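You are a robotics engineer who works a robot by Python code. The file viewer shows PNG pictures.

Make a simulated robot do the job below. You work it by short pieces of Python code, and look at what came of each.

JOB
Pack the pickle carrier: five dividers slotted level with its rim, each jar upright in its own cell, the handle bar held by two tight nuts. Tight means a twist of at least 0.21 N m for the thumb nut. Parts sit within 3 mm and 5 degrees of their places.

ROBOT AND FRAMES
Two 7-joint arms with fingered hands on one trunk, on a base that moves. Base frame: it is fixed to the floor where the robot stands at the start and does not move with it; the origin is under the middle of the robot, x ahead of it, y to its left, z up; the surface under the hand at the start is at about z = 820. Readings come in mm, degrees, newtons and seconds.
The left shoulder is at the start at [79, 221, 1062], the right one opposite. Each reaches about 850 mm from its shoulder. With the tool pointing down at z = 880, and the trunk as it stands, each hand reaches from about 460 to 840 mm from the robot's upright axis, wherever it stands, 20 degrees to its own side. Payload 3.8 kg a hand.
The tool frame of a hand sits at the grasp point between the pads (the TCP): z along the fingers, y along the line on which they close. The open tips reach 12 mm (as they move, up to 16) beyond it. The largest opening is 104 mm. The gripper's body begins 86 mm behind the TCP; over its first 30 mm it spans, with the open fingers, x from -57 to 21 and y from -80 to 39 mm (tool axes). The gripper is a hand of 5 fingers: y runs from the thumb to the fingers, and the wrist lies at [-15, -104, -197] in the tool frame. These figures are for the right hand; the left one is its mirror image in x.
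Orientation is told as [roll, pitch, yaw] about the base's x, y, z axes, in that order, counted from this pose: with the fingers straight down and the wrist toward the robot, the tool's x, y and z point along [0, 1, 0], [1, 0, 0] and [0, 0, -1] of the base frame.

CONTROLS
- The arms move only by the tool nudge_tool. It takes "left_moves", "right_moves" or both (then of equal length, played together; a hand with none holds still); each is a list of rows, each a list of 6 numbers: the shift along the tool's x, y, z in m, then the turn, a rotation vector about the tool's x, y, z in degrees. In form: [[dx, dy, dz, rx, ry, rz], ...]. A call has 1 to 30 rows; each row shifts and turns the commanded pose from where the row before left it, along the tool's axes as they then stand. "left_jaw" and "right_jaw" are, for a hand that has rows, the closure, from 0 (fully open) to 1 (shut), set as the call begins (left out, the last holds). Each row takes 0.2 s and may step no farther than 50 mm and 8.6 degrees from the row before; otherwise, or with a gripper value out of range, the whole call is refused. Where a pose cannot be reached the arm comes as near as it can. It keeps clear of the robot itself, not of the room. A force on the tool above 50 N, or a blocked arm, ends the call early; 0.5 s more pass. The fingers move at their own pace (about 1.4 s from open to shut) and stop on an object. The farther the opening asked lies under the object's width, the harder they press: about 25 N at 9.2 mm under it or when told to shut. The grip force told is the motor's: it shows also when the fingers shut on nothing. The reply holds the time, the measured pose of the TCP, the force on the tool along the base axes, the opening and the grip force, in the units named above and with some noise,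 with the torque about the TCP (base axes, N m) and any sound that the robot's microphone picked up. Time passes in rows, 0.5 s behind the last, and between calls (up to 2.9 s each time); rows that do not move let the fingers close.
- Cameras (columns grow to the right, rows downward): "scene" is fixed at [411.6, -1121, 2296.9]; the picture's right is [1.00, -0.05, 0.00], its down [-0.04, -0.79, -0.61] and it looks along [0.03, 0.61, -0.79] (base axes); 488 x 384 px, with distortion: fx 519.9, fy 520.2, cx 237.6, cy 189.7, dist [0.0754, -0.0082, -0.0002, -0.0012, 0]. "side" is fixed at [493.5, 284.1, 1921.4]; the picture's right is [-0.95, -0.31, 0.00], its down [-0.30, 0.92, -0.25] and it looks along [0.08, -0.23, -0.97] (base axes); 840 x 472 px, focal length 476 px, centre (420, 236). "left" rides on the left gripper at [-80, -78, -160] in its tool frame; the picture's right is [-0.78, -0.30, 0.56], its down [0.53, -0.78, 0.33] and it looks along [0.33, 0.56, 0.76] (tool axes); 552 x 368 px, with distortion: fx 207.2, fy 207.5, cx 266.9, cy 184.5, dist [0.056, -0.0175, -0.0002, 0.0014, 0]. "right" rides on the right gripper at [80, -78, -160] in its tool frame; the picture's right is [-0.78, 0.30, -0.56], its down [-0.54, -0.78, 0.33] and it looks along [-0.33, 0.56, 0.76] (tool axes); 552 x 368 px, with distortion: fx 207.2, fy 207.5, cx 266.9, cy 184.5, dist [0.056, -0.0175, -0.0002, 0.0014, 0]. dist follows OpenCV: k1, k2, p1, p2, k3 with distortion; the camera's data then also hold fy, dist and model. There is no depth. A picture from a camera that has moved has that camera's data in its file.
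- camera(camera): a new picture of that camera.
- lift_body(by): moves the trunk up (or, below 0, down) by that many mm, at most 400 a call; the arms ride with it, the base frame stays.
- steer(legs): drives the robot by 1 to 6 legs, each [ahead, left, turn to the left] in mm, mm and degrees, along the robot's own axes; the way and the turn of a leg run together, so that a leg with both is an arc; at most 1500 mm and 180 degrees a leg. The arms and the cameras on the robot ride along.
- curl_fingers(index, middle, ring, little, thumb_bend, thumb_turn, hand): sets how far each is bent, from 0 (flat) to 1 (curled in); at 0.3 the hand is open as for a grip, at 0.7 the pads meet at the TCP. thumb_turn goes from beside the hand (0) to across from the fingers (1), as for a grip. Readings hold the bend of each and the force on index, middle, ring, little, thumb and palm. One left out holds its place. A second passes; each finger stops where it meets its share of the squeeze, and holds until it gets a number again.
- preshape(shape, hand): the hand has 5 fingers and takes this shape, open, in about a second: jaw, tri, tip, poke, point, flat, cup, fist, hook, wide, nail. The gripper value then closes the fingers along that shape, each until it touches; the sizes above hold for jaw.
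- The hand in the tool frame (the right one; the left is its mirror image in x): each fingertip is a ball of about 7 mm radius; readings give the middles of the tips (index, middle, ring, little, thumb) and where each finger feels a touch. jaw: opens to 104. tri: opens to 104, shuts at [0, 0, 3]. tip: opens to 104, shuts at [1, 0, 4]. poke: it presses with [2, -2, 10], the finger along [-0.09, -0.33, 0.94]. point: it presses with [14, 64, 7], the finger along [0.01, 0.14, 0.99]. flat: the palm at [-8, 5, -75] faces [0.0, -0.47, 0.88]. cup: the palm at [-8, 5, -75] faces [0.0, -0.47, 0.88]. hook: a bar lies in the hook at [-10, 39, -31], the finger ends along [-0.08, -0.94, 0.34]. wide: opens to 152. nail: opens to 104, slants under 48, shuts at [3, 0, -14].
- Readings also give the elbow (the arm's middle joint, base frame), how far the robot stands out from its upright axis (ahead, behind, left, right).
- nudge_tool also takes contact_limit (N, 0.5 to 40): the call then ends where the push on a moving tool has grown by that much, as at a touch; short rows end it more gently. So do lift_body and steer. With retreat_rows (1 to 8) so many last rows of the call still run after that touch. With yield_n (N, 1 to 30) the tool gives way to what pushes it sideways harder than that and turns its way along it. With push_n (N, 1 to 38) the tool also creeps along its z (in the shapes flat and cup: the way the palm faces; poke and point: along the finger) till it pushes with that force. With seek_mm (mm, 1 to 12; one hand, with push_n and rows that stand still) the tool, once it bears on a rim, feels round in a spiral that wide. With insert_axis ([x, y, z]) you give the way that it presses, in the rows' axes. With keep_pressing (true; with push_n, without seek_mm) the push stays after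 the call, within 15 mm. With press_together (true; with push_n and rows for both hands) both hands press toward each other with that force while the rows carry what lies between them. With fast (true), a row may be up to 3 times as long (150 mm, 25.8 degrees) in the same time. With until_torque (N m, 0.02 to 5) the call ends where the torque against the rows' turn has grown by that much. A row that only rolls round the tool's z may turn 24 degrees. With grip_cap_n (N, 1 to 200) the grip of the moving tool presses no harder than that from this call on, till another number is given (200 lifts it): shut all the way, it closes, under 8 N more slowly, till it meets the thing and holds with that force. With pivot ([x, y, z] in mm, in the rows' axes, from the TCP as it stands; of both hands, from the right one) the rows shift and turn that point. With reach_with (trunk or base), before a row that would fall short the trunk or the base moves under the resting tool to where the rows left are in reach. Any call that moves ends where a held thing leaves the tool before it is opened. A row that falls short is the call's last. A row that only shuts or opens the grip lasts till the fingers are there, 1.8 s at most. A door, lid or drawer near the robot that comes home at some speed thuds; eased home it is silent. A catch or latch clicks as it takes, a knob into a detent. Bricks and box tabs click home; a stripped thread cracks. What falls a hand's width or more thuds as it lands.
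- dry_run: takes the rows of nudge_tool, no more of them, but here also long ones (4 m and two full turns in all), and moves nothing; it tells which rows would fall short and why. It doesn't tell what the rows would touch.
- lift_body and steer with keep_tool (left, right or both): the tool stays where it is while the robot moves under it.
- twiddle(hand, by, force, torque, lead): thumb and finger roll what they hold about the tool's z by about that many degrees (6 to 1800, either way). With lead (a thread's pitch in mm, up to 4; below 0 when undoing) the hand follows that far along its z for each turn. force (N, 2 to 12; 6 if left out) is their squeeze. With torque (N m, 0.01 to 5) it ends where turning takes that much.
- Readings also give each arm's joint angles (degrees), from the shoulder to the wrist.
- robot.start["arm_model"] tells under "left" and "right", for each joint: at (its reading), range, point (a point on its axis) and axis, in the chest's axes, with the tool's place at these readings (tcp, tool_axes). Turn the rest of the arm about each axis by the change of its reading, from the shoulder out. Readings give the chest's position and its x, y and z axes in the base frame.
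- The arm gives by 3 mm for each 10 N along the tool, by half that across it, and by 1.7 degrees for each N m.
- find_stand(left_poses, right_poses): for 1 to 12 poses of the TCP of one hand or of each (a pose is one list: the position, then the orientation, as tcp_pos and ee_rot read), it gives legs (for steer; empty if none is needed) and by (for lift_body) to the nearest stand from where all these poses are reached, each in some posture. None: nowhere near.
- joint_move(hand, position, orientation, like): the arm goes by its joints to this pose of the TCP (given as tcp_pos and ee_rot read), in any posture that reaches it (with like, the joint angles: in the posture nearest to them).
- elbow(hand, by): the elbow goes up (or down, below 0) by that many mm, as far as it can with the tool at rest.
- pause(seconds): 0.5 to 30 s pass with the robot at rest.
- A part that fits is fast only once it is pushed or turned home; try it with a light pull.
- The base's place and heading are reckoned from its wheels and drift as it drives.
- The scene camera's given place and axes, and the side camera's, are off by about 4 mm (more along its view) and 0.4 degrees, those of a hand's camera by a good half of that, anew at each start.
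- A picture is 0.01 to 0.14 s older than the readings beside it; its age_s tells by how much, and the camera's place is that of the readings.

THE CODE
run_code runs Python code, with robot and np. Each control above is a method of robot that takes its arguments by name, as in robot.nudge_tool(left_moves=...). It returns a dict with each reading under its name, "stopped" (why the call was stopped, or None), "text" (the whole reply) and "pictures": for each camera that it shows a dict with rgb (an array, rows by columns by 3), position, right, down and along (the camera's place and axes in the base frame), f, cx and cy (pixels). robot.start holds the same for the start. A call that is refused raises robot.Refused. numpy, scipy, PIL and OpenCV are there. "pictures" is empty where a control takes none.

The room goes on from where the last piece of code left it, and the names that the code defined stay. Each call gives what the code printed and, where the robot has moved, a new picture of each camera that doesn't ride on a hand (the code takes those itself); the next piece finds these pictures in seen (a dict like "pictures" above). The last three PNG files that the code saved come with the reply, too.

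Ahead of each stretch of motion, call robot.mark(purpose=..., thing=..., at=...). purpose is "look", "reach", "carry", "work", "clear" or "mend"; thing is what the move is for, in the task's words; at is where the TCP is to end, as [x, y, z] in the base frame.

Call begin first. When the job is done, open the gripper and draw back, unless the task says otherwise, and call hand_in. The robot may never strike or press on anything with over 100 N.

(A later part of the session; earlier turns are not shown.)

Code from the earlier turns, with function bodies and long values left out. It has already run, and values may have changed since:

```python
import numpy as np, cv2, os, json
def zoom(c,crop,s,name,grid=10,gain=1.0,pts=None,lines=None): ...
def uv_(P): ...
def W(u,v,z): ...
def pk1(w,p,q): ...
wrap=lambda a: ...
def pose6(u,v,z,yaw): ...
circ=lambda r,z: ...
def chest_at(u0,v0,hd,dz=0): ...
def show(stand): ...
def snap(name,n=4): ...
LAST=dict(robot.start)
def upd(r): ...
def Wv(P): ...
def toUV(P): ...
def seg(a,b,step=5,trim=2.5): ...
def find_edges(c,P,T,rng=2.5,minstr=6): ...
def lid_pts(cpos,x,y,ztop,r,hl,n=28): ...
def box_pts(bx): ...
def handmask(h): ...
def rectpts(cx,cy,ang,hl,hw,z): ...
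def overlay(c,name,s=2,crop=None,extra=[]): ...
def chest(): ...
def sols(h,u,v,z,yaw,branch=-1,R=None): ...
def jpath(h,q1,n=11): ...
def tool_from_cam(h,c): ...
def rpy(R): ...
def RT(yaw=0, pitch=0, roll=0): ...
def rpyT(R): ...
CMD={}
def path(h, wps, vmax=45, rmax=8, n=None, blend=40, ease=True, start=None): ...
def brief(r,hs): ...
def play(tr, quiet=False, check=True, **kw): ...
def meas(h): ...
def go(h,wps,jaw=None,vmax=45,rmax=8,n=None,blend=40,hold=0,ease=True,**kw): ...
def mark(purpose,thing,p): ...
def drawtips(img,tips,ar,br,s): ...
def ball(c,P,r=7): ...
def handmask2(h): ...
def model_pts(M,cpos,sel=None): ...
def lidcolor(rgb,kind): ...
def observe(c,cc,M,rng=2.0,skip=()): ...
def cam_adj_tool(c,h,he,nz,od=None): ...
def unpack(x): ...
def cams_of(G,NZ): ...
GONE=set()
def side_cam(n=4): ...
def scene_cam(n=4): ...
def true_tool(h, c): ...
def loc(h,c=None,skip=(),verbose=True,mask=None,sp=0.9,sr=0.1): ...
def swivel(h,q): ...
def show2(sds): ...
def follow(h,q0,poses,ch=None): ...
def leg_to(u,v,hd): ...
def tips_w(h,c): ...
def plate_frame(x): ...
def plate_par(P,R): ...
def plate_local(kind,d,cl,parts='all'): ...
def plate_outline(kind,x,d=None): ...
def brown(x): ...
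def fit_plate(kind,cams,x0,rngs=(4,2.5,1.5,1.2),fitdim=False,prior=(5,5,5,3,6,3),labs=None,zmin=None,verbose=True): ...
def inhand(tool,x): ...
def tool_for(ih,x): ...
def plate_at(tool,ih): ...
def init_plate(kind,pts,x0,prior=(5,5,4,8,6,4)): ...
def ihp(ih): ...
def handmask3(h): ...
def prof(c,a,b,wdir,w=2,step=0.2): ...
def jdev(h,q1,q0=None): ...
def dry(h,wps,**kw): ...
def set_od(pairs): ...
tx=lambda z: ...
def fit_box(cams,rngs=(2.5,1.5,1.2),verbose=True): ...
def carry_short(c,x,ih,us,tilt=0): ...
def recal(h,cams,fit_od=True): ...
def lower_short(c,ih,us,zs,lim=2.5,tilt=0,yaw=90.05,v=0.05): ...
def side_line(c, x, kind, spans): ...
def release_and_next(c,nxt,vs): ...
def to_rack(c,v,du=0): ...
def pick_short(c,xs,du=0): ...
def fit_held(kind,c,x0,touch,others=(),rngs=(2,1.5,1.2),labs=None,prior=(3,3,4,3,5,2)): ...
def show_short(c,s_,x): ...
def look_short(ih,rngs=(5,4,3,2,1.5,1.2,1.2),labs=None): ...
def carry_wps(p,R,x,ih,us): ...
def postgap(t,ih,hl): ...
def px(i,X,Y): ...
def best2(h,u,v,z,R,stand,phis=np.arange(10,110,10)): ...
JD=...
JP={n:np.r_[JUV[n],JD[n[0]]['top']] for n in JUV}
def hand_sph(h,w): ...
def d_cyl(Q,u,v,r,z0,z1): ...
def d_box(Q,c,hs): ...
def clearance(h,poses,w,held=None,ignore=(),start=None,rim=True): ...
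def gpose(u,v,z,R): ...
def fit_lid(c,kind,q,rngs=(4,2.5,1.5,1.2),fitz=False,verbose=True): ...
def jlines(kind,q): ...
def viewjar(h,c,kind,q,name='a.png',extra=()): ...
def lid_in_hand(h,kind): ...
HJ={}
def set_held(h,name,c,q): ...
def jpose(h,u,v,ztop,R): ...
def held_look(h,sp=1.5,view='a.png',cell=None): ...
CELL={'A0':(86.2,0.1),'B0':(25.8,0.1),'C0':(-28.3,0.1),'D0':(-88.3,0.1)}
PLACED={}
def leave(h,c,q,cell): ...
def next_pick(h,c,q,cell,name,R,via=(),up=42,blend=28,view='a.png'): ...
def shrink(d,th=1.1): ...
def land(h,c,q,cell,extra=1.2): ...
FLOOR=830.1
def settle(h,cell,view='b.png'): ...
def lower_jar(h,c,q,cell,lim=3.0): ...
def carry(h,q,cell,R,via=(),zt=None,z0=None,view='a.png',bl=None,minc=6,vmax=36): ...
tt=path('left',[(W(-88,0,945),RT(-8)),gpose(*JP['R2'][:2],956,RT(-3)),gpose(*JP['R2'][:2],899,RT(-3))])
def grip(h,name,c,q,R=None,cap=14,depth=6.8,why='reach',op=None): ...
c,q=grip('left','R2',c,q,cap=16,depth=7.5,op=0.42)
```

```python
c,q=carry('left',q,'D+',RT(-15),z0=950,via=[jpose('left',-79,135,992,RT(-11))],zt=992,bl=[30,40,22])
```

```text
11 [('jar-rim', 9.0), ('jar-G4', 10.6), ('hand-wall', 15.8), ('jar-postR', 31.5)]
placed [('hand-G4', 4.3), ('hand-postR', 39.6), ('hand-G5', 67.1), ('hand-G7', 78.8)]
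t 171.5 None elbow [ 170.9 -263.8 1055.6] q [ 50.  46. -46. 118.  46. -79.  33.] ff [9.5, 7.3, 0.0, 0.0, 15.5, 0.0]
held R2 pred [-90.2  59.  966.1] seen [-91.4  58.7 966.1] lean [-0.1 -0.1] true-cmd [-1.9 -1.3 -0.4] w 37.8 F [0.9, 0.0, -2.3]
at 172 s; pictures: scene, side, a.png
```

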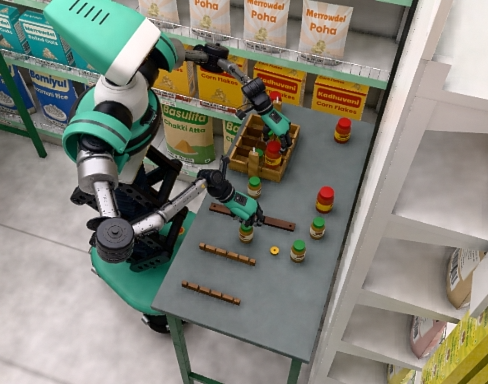

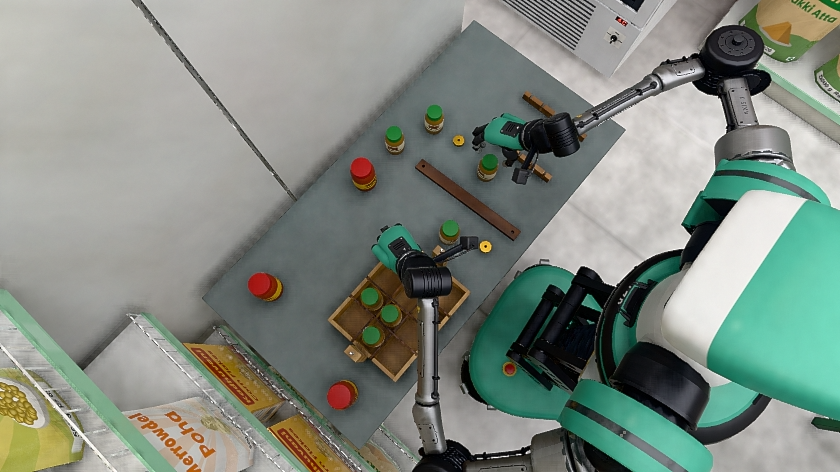

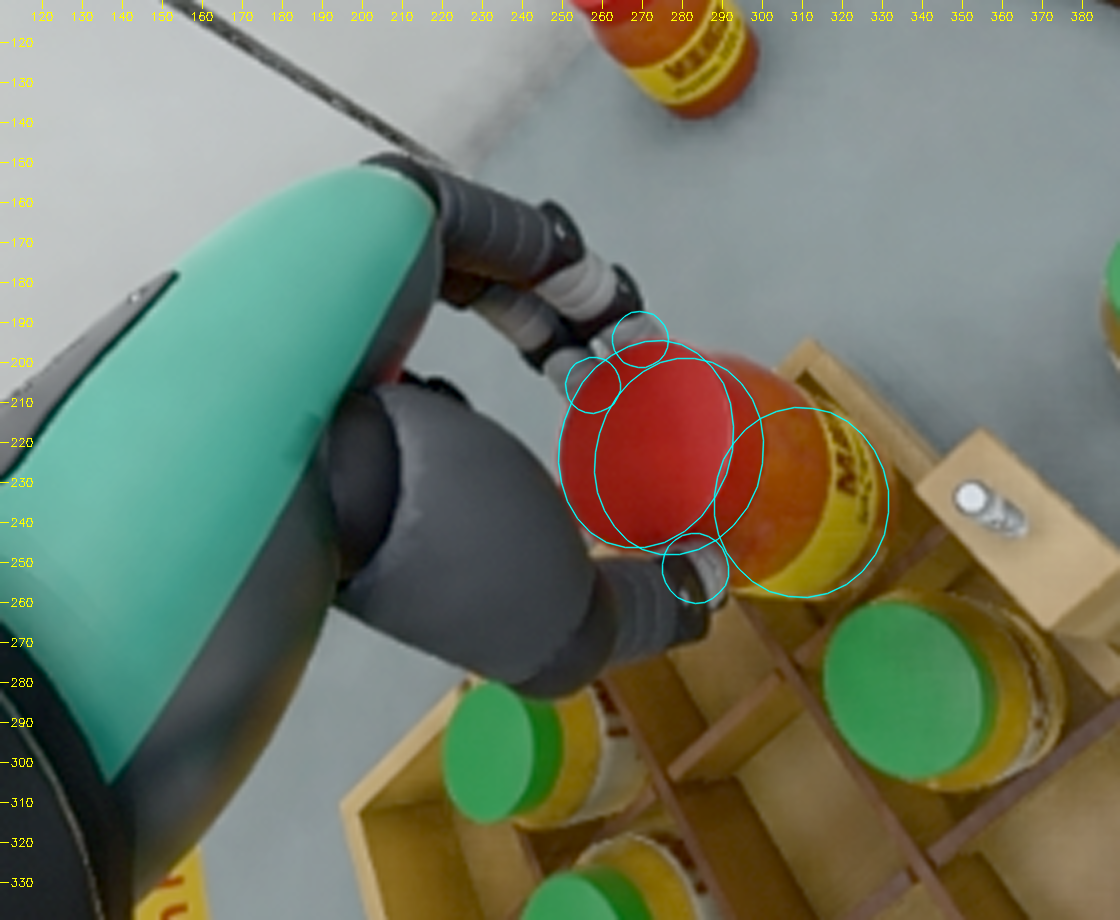

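```python
HJ['left']['top']=c['tool'][1].T@(W(*q)-c['tool'][0])
r=lower_jar('left',c,q+[-0.6,-0.4,0],'D+',lim=4.0)
c,q,e,dz=settle('left','D+')
```

```text
corr [  3.7   2.  -49.9]
t 175.0 F [-0.8, -0.1, -1.1] stopped stopped in row 9 (left hand): the force on the tool changed by as much as was asked; the commanded pose now lies on the row's line, as far along as the tool got elbow [ 172.5 -278.1 1043.1]
held R2 pred [-88.7  60.3 917.3] seen [-88.8  60.  917.3] lean [-0.1 -0.1] true-cmd [ 1.1 -0.8  0.1] w 37.0 F [-0.8, -0.1, -1.1]
cell D+ err [-0.5 -0.3] dz 1.1
at 175 s; pictures: scene, side, b.png
```

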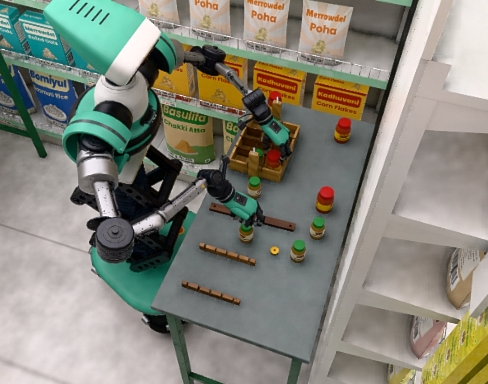

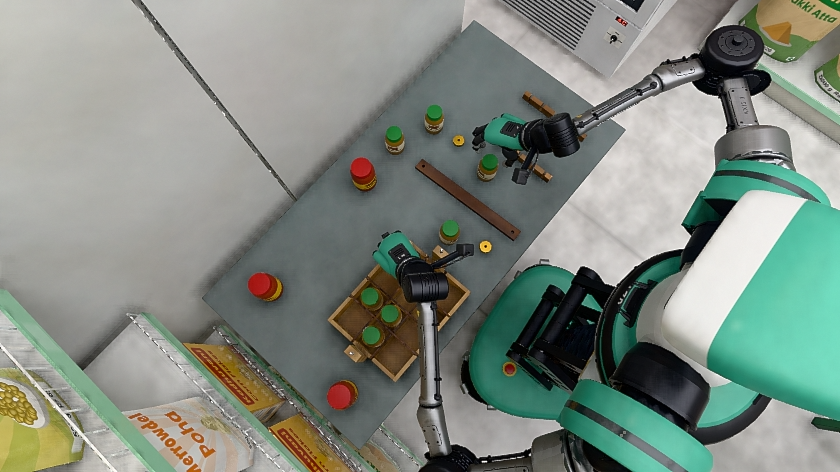

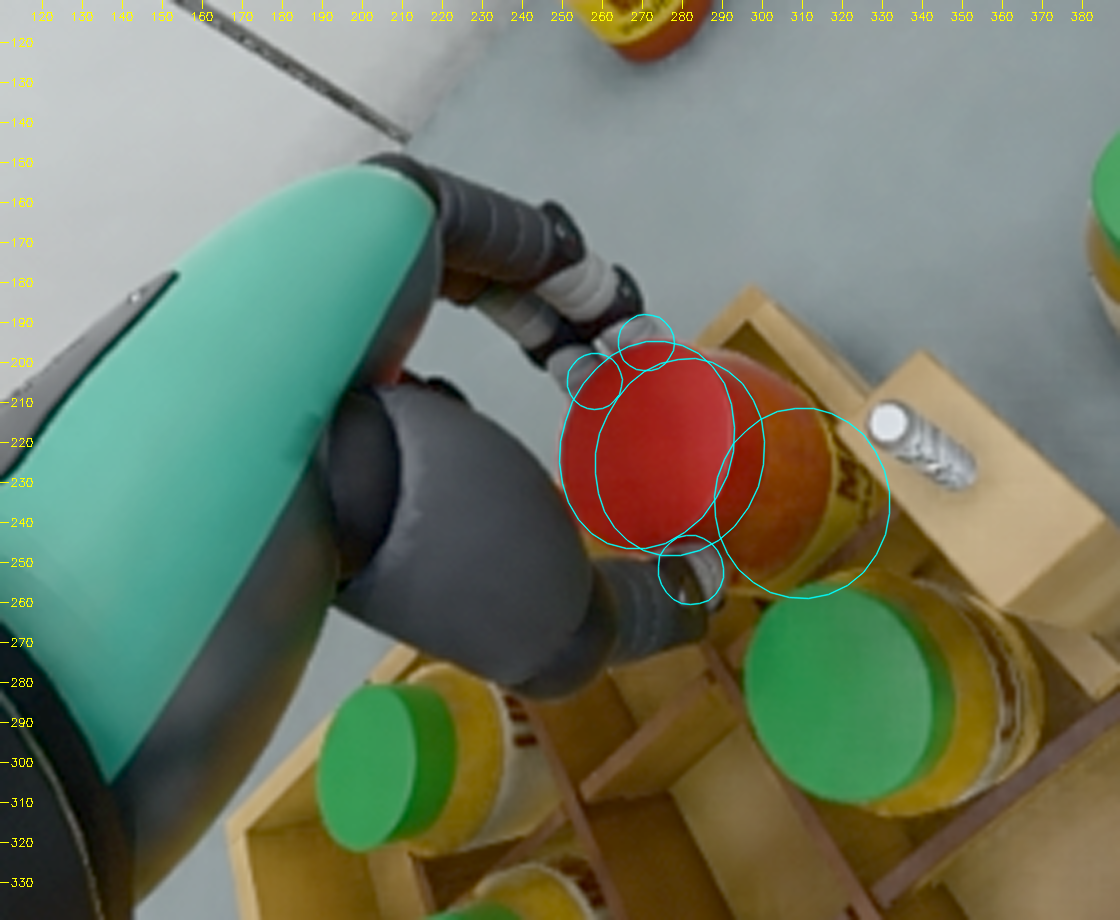

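```python
JD['R']['rel']=0.465; JD['R']['op']=0.41
JP['G4']=fit_lid(c,'G',np.r_[JP['G4'][:2],904.8],rngs=(3,2,1.2)); JP['G5']=fit_lid(c,'G',np.r_[JP['G5'][:2],904.8],rngs=(3,2,1.2))
wp_=[(W(-88,60,955),RT(-15)),gpose(*JP['R3'][:2],956,RT(5)),gpose(*JP['R3'][:2],899,RT(5))]
for q_,e_,el in follow('left',LAST['left_joint angles'],path('left',wp_))[::2]: print(np.round(q_),el)
print(dry('left',wp_))
c,q=next_pick('left',c,q,'D+','R3',RT(5))
```

```text
lid [-88.1  -0.1 904.8] off [0.7 0.2 0. ] n 58
lid [ 26.5  58.8 904.8] off [ 0.5 -0.2  0. ] n 65
[ 47.  46. -47. 116.  44. -75.  32.] [ 171.5 -270.5 1048.4]
[ 52.  47. -43. 107.  48. -75.  27.] [ 175.5 -260.9 1064.1]
[ 56.  45. -42.  92.  50. -72.  20.] [ 170.2 -245.8 1073.5]
[ 63.  40. -42.  72.  51. -68.  12.] [ 153.9 -217.6 1088. ]
[ 72.  31. -42.  45.  50. -61.   1.] [ 119.2 -176.9 1113.4]
[ 70.  28. -42.  38.  51. -55.  -2.] [ 107.7 -172.4 1105.4]
(11, 'every row is in reach')
10 [('hand-R2', 10.6), ('hand-R3', 14.3), ('hand-G4', 21.9), ('hand-postR', 44.4)] first [-85.1  61.2 934.1]
open 56.7 [0.0, 0.2, 0.0, 0.0, 0.0, 0.1] [0.2, -0.8, -0.4]
t 179.2 None elbow [ 112.5 -173.8 1111.8] q [ 72.  29. -41.  41.  49. -59.  -1.]
left n 0 nz [0. 0. 0. 0. 0. 0.] true tcp [163.6 256.9 928.9] [0.4  0.11 4.69] cmd [163.3 256.8 927.4] [0. 0. 5.] true-cmd [0.2 0.1 1.5]
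lid [164.1 257.  906.1] off [0.8 0.2 0. ] n 38
at 179 s; pictures: scene, side, a.png
```

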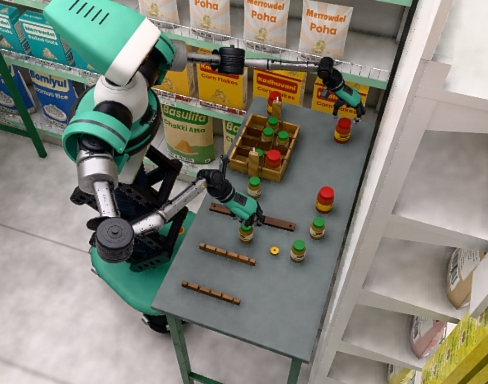

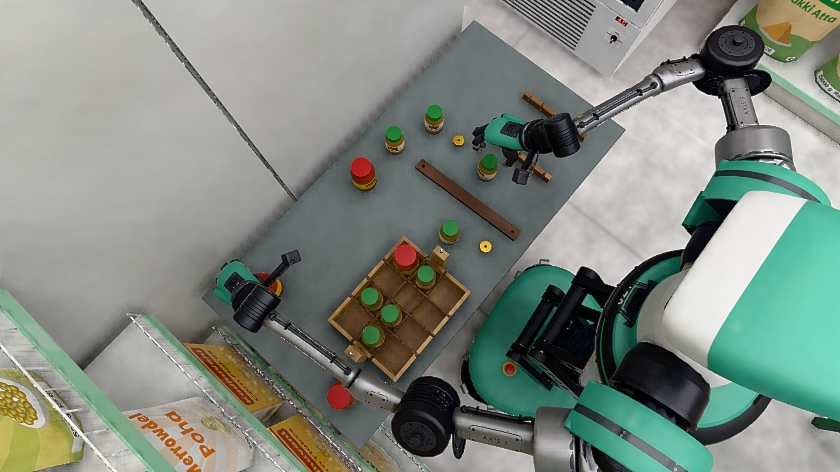

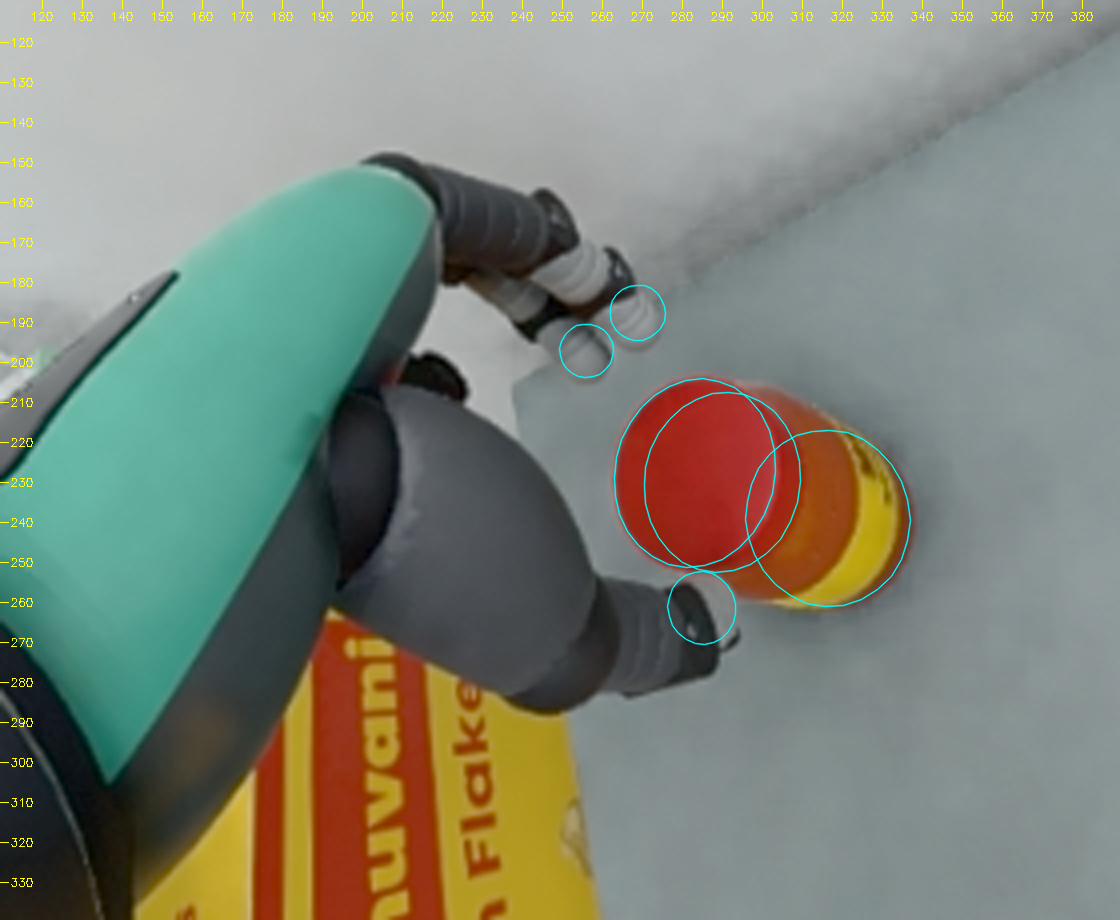

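```python
c,q=grip('left','R3',c,q,cap=16,depth=7.3)
c,q=carry('left',q,'A+',RT(-12),z0=950,via=[jpose('left',108,132,994,RT(-6))],zt=996,bl=[30,40,22])
```

```text
grip R3 w 38.2 g 16.2 ff [8.9, 7.9, 0.1, 0.0, 16.5, 0.0] F [0.4, 0.1, 0.3] [-0.24, -0.1, 0.09] touch [[-7.0, 21.2, 3.8], [6.4, 20.3, 3.8], None, None, [-0.5, -25.1, 3.3]] None
lid [163.6 258.9 906.1] off [-0.5  1.9  0. ] n 33
lid top in tool [ 0.1 -0.9 -3.5] tip r [28.7 27.4 29.5] tip z [-6.4 -7.6 -6.4]
11 [('jar-rim', 9.0), ('jar-G8', 9.0), ('jar-G5', 9.7), ('jar-postL', 31.2)]
placed [('hand-G8', 3.1), ('hand-postL', 18.8), ('hand-G5', 30.3), ('hand-G7', 45.5)]
t 185.1 None elbow [ 231.4 -346.2 1109.6] q [ 40.  67. -32. 110.  66. -65.  14.] ff [8.7, 7.9, 0.0, 0.0, 16.3, 0.1]
held R3 pred [ 86.2  59.4 967.3] seen [ 86.1  59.2 967.3] lean [0.7 0.3] true-cmd [-0.1 -0.9  0.8] w 37.6 F [-0.7, 1.0, -2.7]
at 185 s; pictures: scene, side, a.png
```

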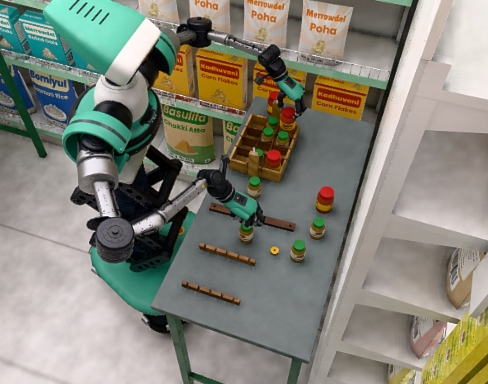

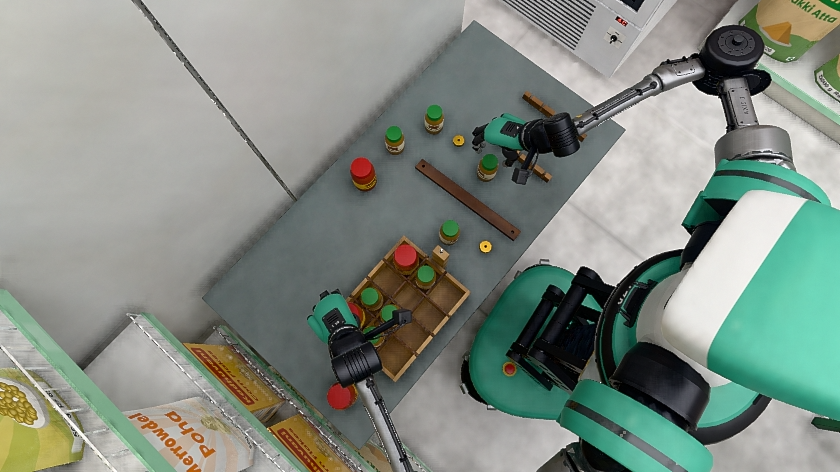

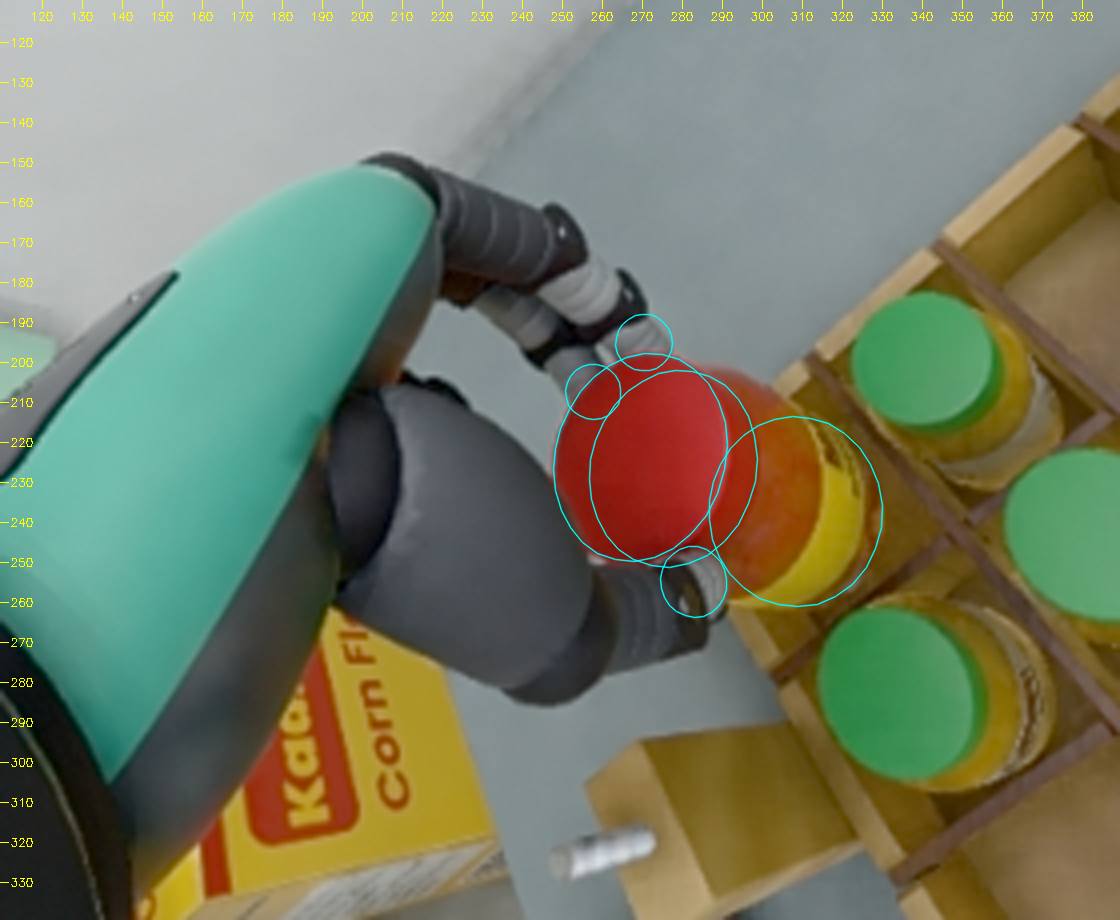

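```python
r=lower_jar('left',c,q,'A+',lim=4.0)
c,q,e,dz=settle('left','A+')
```

```text
corr [  0.1   1.1 -51.1]
t 188.6 F [0.2, 0.2, -0.6] stopped stopped in row 9 (left hand): the force on the tool changed by as much as was asked; the commanded pose now lies on the row's line, as far along as the tool got elbow [ 228.3 -353.8 1095.9]
held R3 pred [ 86.4  58.6 915.9] seen [ 86.7  58.4 915.9] lean [0.7 0.2] true-cmd [-0.4  0.3 -0.4] w 37.3 F [0.2, 0.2, -0.6]
cell A+ err [ 0.5 -1.9] dz -0.3
at 189 s; pictures: scene, side, b.png
```

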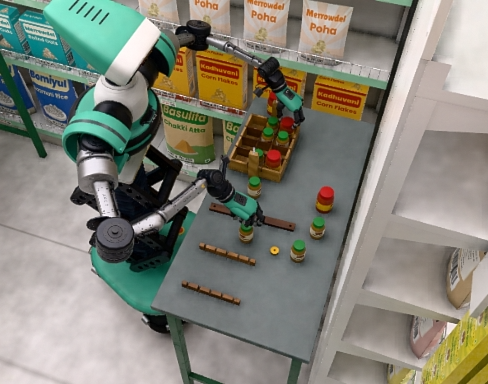

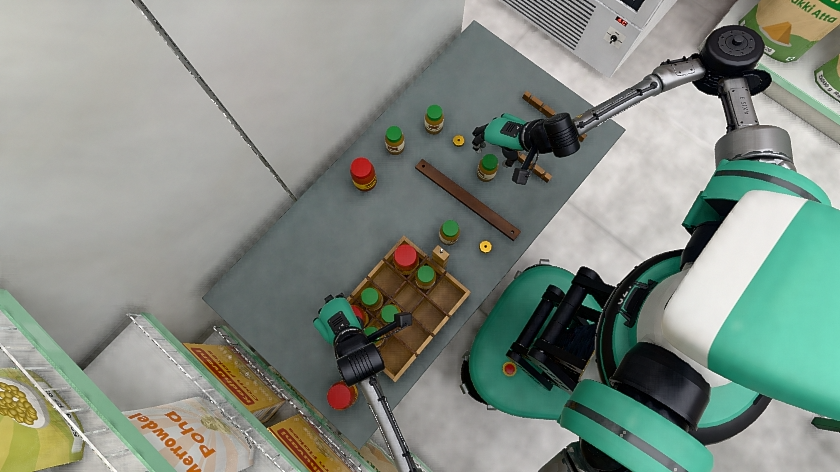

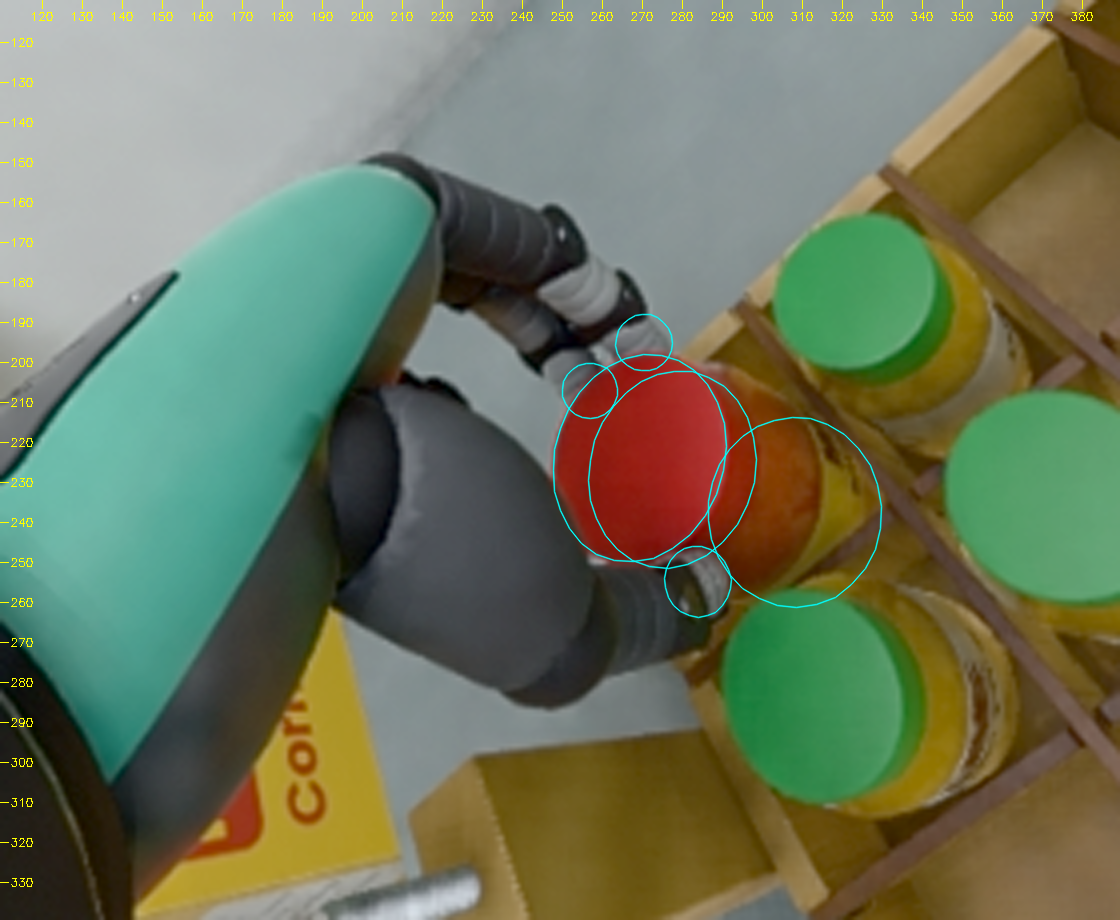

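```python
JD['R']['rel']=0.49
RL4=RT(-8,0,13)
c,q=next_pick('left',c,q,'A+','R4',RL4,via=[(W(190,72,975),RT(-10,0,6))],up=55,blend=35)
```

```text
8 [('hand-R3', 9.6), ('hand-R4', 11.9), ('hand-postL', 12.2), ('hand-G8', 19.5)] first [ 86.2  59.5 932.8]
open 53.1 [0.0, 0.0, 0.0, 0.0, 0.0, 0.0] [-0.6, 0.6, 0.2]
t 192.3 None elbow [ 245.6 -435.8 1256.6] q [ 26. 104. -41. 118.  67. -33.  19.]
left n 51 nz [-1.37 -0.37  0.17 -0.01  0.05  0.01] true tcp [217.2 -32.  929.2] [12.97  0.17 -8.07] cmd [218.5 -31.5 927.3] [13.  0. -8.] true-cmd [-1.3 -0.5  1.8]
lid [219.1 -31.2 906.1] off [-0.2  0.2  0. ] n 37
at 192 s; pictures: scene, side, a.png
```

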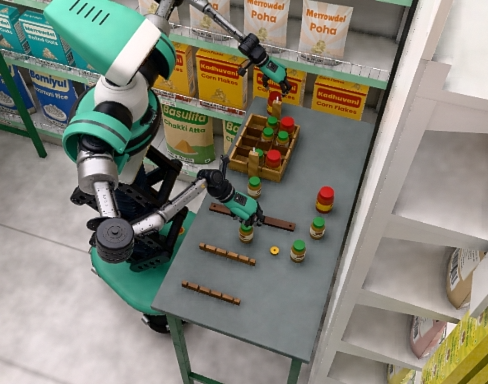

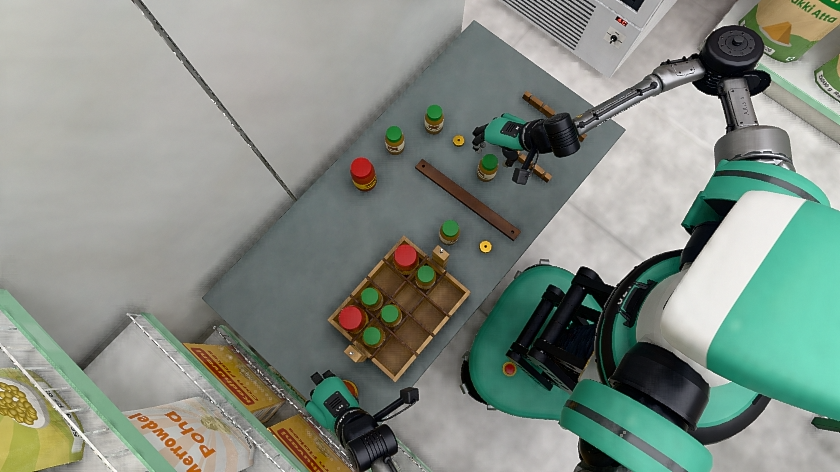

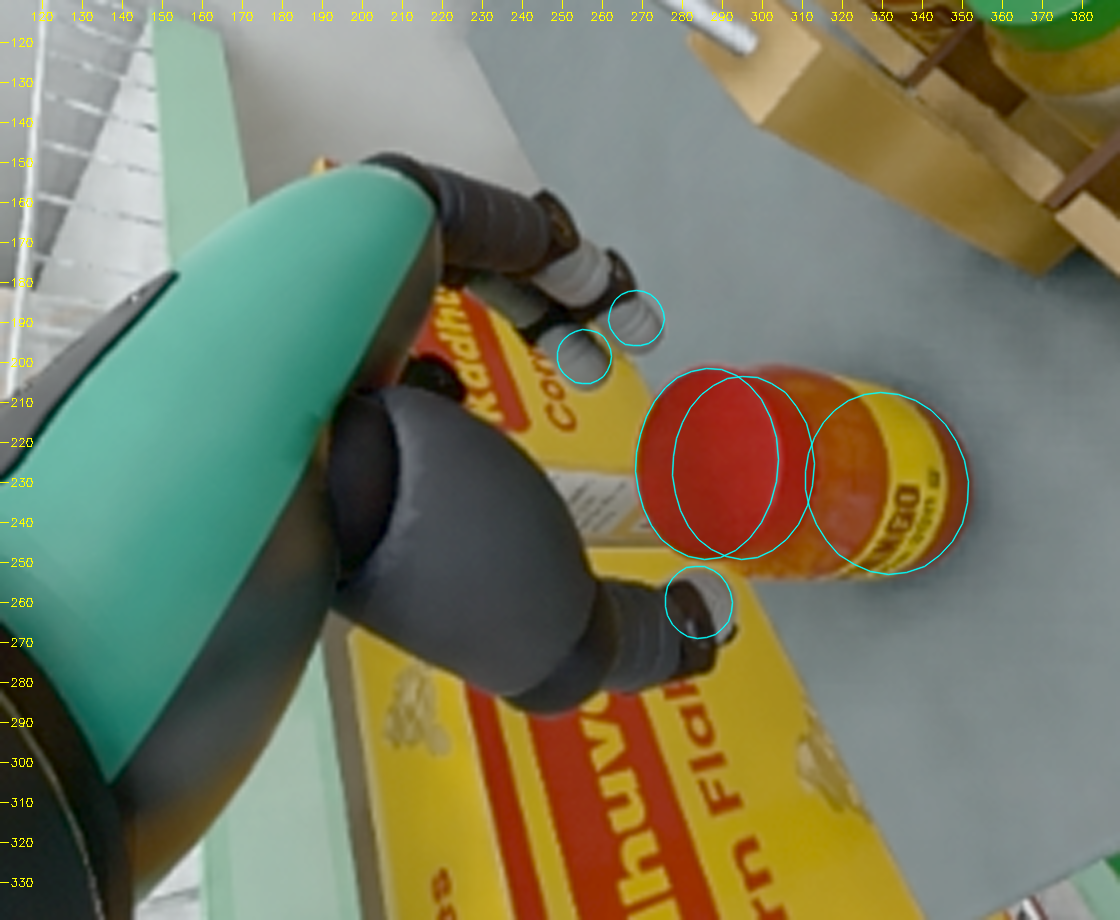

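```python
c,q=grip('left','R4',c,q,cap=16,depth=7.3)
print(dry('left',[jpose('left',219,-31,990,RL4),jpose('left',150,-70,996,RL4),jpose('left',86,-60,996,RL4),jpose('left',86,-60,916,RL4)]))
c,q=carry('left',q,'A-',RL4,z0=990,via=[jpose('left',160,-72,996,RL4)],zt=996,bl=[30,35,22])
```

```text
grip R4 w 38.3 g 16.1 ff [7.1, 6.8, 0.1, 0.1, 14.9, 0.0] F [-0.1, 0.2, -0.7] [0.01, 0.19, -0.06] touch [[-8.3, 22.7, 4.9], [6.5, 21.2, 3.7], None, None, [-1.0, -23.8, 3.3]] None
lid [218.7 -32.4 906.1] off [-0.4 -1.2  0. ] n 34
lid top in tool [ 2.   0.2 -3.6] tip r [28.  26.7 29.2] tip z [-9.8 -5.6 -6.3]
(8, 'every row is in reach')
9 [('jar-rim', 9.0), ('jar-G8', 11.4), ('jar-postL', 22.1), ('hand-postL', 26.6)]
placed [('hand-G8', 3.9), ('hand-postL', 14.7), ('hand-G7', 25.9), ('hand-R3', 43.6)]
t 197.4 None elbow [ 248.6 -432.5 1242. ] q [ 26. 101. -32. 140.  52. -53.  44.] ff [7.4, 7.4, 0.0, 0.1, 14.5, 0.1]
held R4 pred [ 87.2 -60.2 964. ] seen [ 87.5 -60.1 964. ] lean [-0.1 -0.3] true-cmd [ 1.  -0.1 -2.5] w 38.5 F [0.1, -0.4, -2.4]
at 197 s; pictures: scene, side, a.png
```

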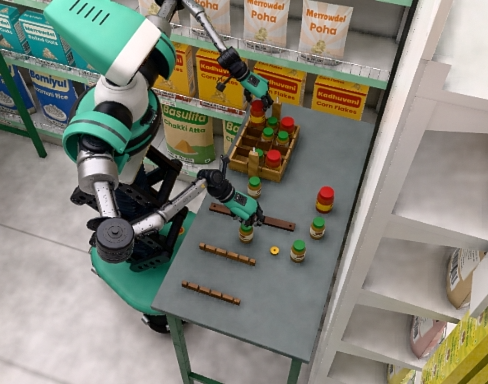

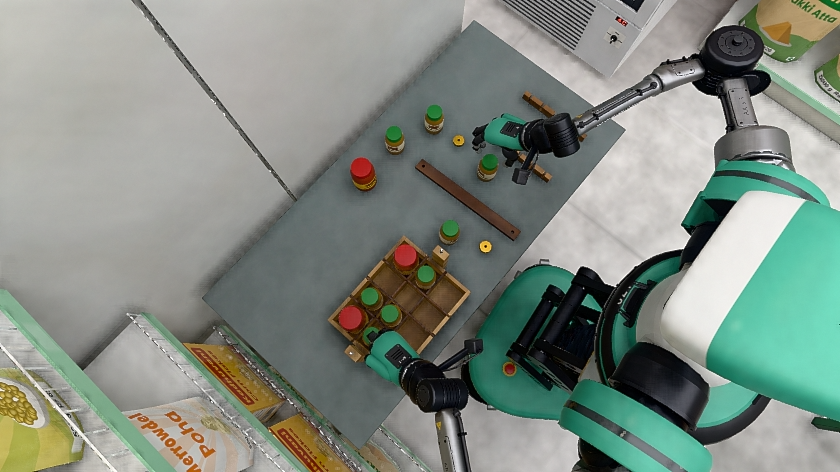

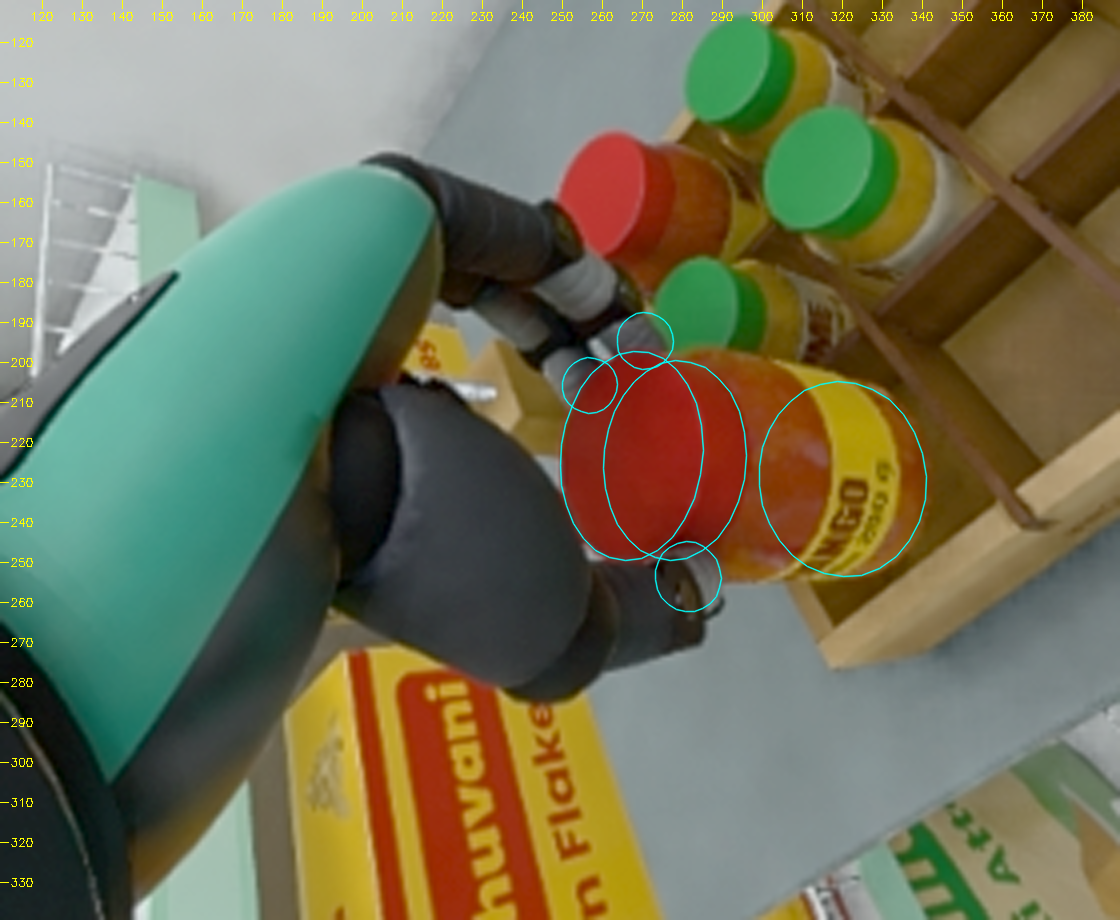

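```python
r=lower_jar('left',c,q,'A-',lim=4.0)
c,q,e,dz=settle('left','A-')
```

```text
corr [ -1.3   0.  -47.8]
t 200.6 F [0.3, -0.7, -1.1] stopped None elbow [ 253.1 -419.9 1213.2]
held R4 pred [ 86.2 -60.7 916.8] seen [ 86.  -61.  916.8] lean [-0.2 -0.2] true-cmd [-0.8 -0.6  2.8] w 37.9 F [0.3, -0.7, -1.1]
cell A- err [-0.2 -0.9] dz 0.6
at 201 s; pictures: scene, side, b.png
```

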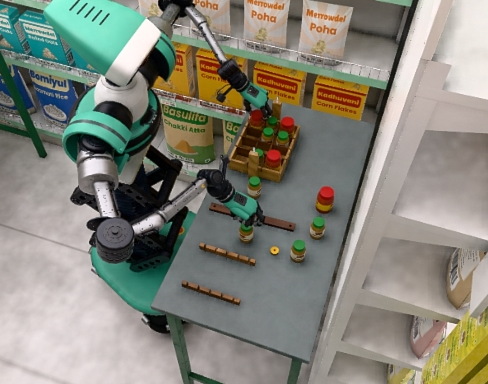

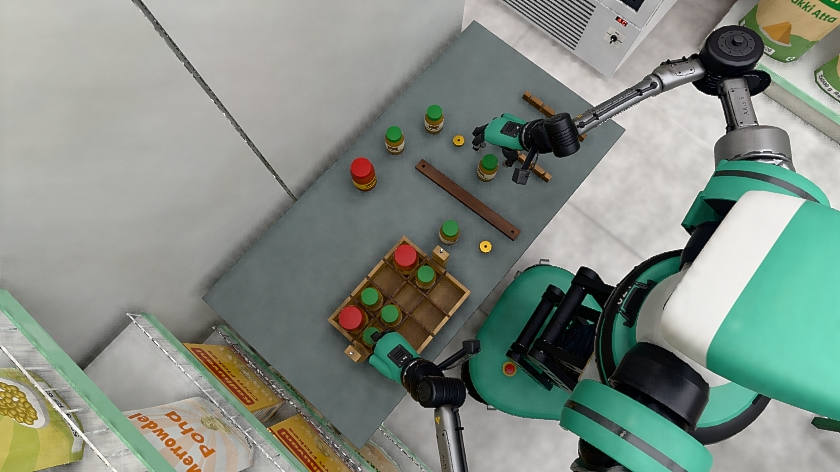

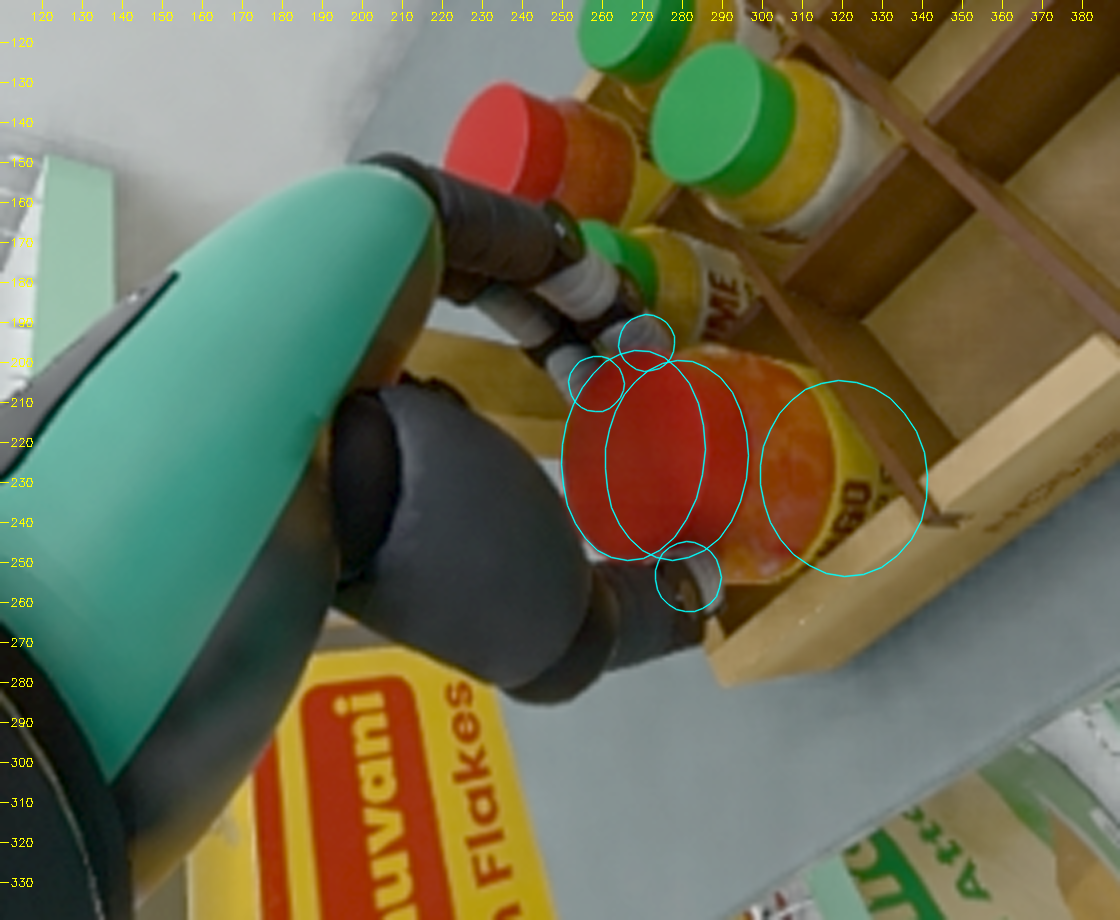

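```python
n=leave('left',c,q,'A-'); p,R0=CMD['left']
pk_=W(215,10,985)
t=path('left',[(p+[0,0,65],R0),(W(180,-62,990),RT(-12,0,5)),(pk_,RT(-15))],vmax=42,blend=[35,40]); cl=clearance('left',t[1:],34,start=t[0]); print(len(t),cl); assert cl[0][1]>6
mark('clear','jar',pk_); r=play({'left':[(p,R0)]},quiet=True,left_jaw=0.48); print(r['left_grip_width'],r['left_finger forces']); assert r['left_grip_width']>50
r=play({'left':t})
L45=loc('left',sp=1.5,sr=0.15); CMD['left']=list(L45['tool'])
def check_placed(c,names=None):
    for cell,n in PLACED.items():
        if names and n not in names: continue
        q=fit_lid(c,n[0],np.r_[JP[n][:2],FLOOR+JD[n[0]]['h']],rngs=(2.5,1.5,1.2),verbose=False); print(cell,n,np.round(q[:2]-CELL[cell],1),end=' | ')
    print()
check_placed(L45)
zoom(L45,(200,40,552,368),3,'b.png',gain=1.5,lines=sum([jlines(n[0],JP[n])[:1] for n in PLACED.values()],[]))
c=loc('right',sp=1.5,sr=0.15); q=fit_lid(c,'G',JP['G3']); viewjar('right',c,'G',q)
```

```text
7 [('hand-R4', 8.4), ('hand-postL', 16.2), ('hand-G8', 19.3), ('hand-G7', 36.3)]
54.1 [0.0, 0.0, 0.0, 0.0, 0.0, 0.1]
left t 204.1 tcp [217.3   9.5 989.8] cmd [215.  10. 985.] rot [ -0.   -0.3 -14.7] F [-0.2, 0.1, 0.3] M [-0.04, 0.0, 0.02] w 54.1 g 0.1 ff [0.1, 0.0, 0.1, 0.0, 0.1, 0.0] 
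   q [30.3, 92.5, -28.9, 101.9, 99.7, -49.4, -13.6] elbow [ 253.5 -418.6 1209.1] stopped None
   extra {"left joints allow a turn about the tool's z of": [150.0, -100.0]}
left n 79 nz [-0.65 -0.22 -0.56 -0.01  0.06  0.04] true tcp [217.2   8.5 988.9] [  0.01  -0.32 -14.72] cmd [215.  10. 985.] [  0.   0. -15.] true-cmd [ 2.2 -1.5  3.9]
A0 G8 [-0.7 -0.4] | B0 G7 [0.5 1.7] | B+ G5 [ 1.5 -1.8] | D0 G4 [ 1.  -0.3] | D+ R2 [-0.8 -0.8] | A+ R3 [ 0.7 -2.5] | A- R4 [-1.4 -0.7] | 
right n 79 nz [-0.15 -0.79  0.69 -0.01  0.04 -0.02] true tcp [-389.2   59.4  931.1] [ 0.28 -0.17  5.  ] cmd [-389.3   59.3  930.3] [ 0.3  -0.18  5.05] true-cmd [0.1 0.1 0.8]
lid [-387.9   60.4  894.7] off [ 0.4 -0.3  0. ] n 67
at 204 s; pictures: scene, side, b.png, a.png
```

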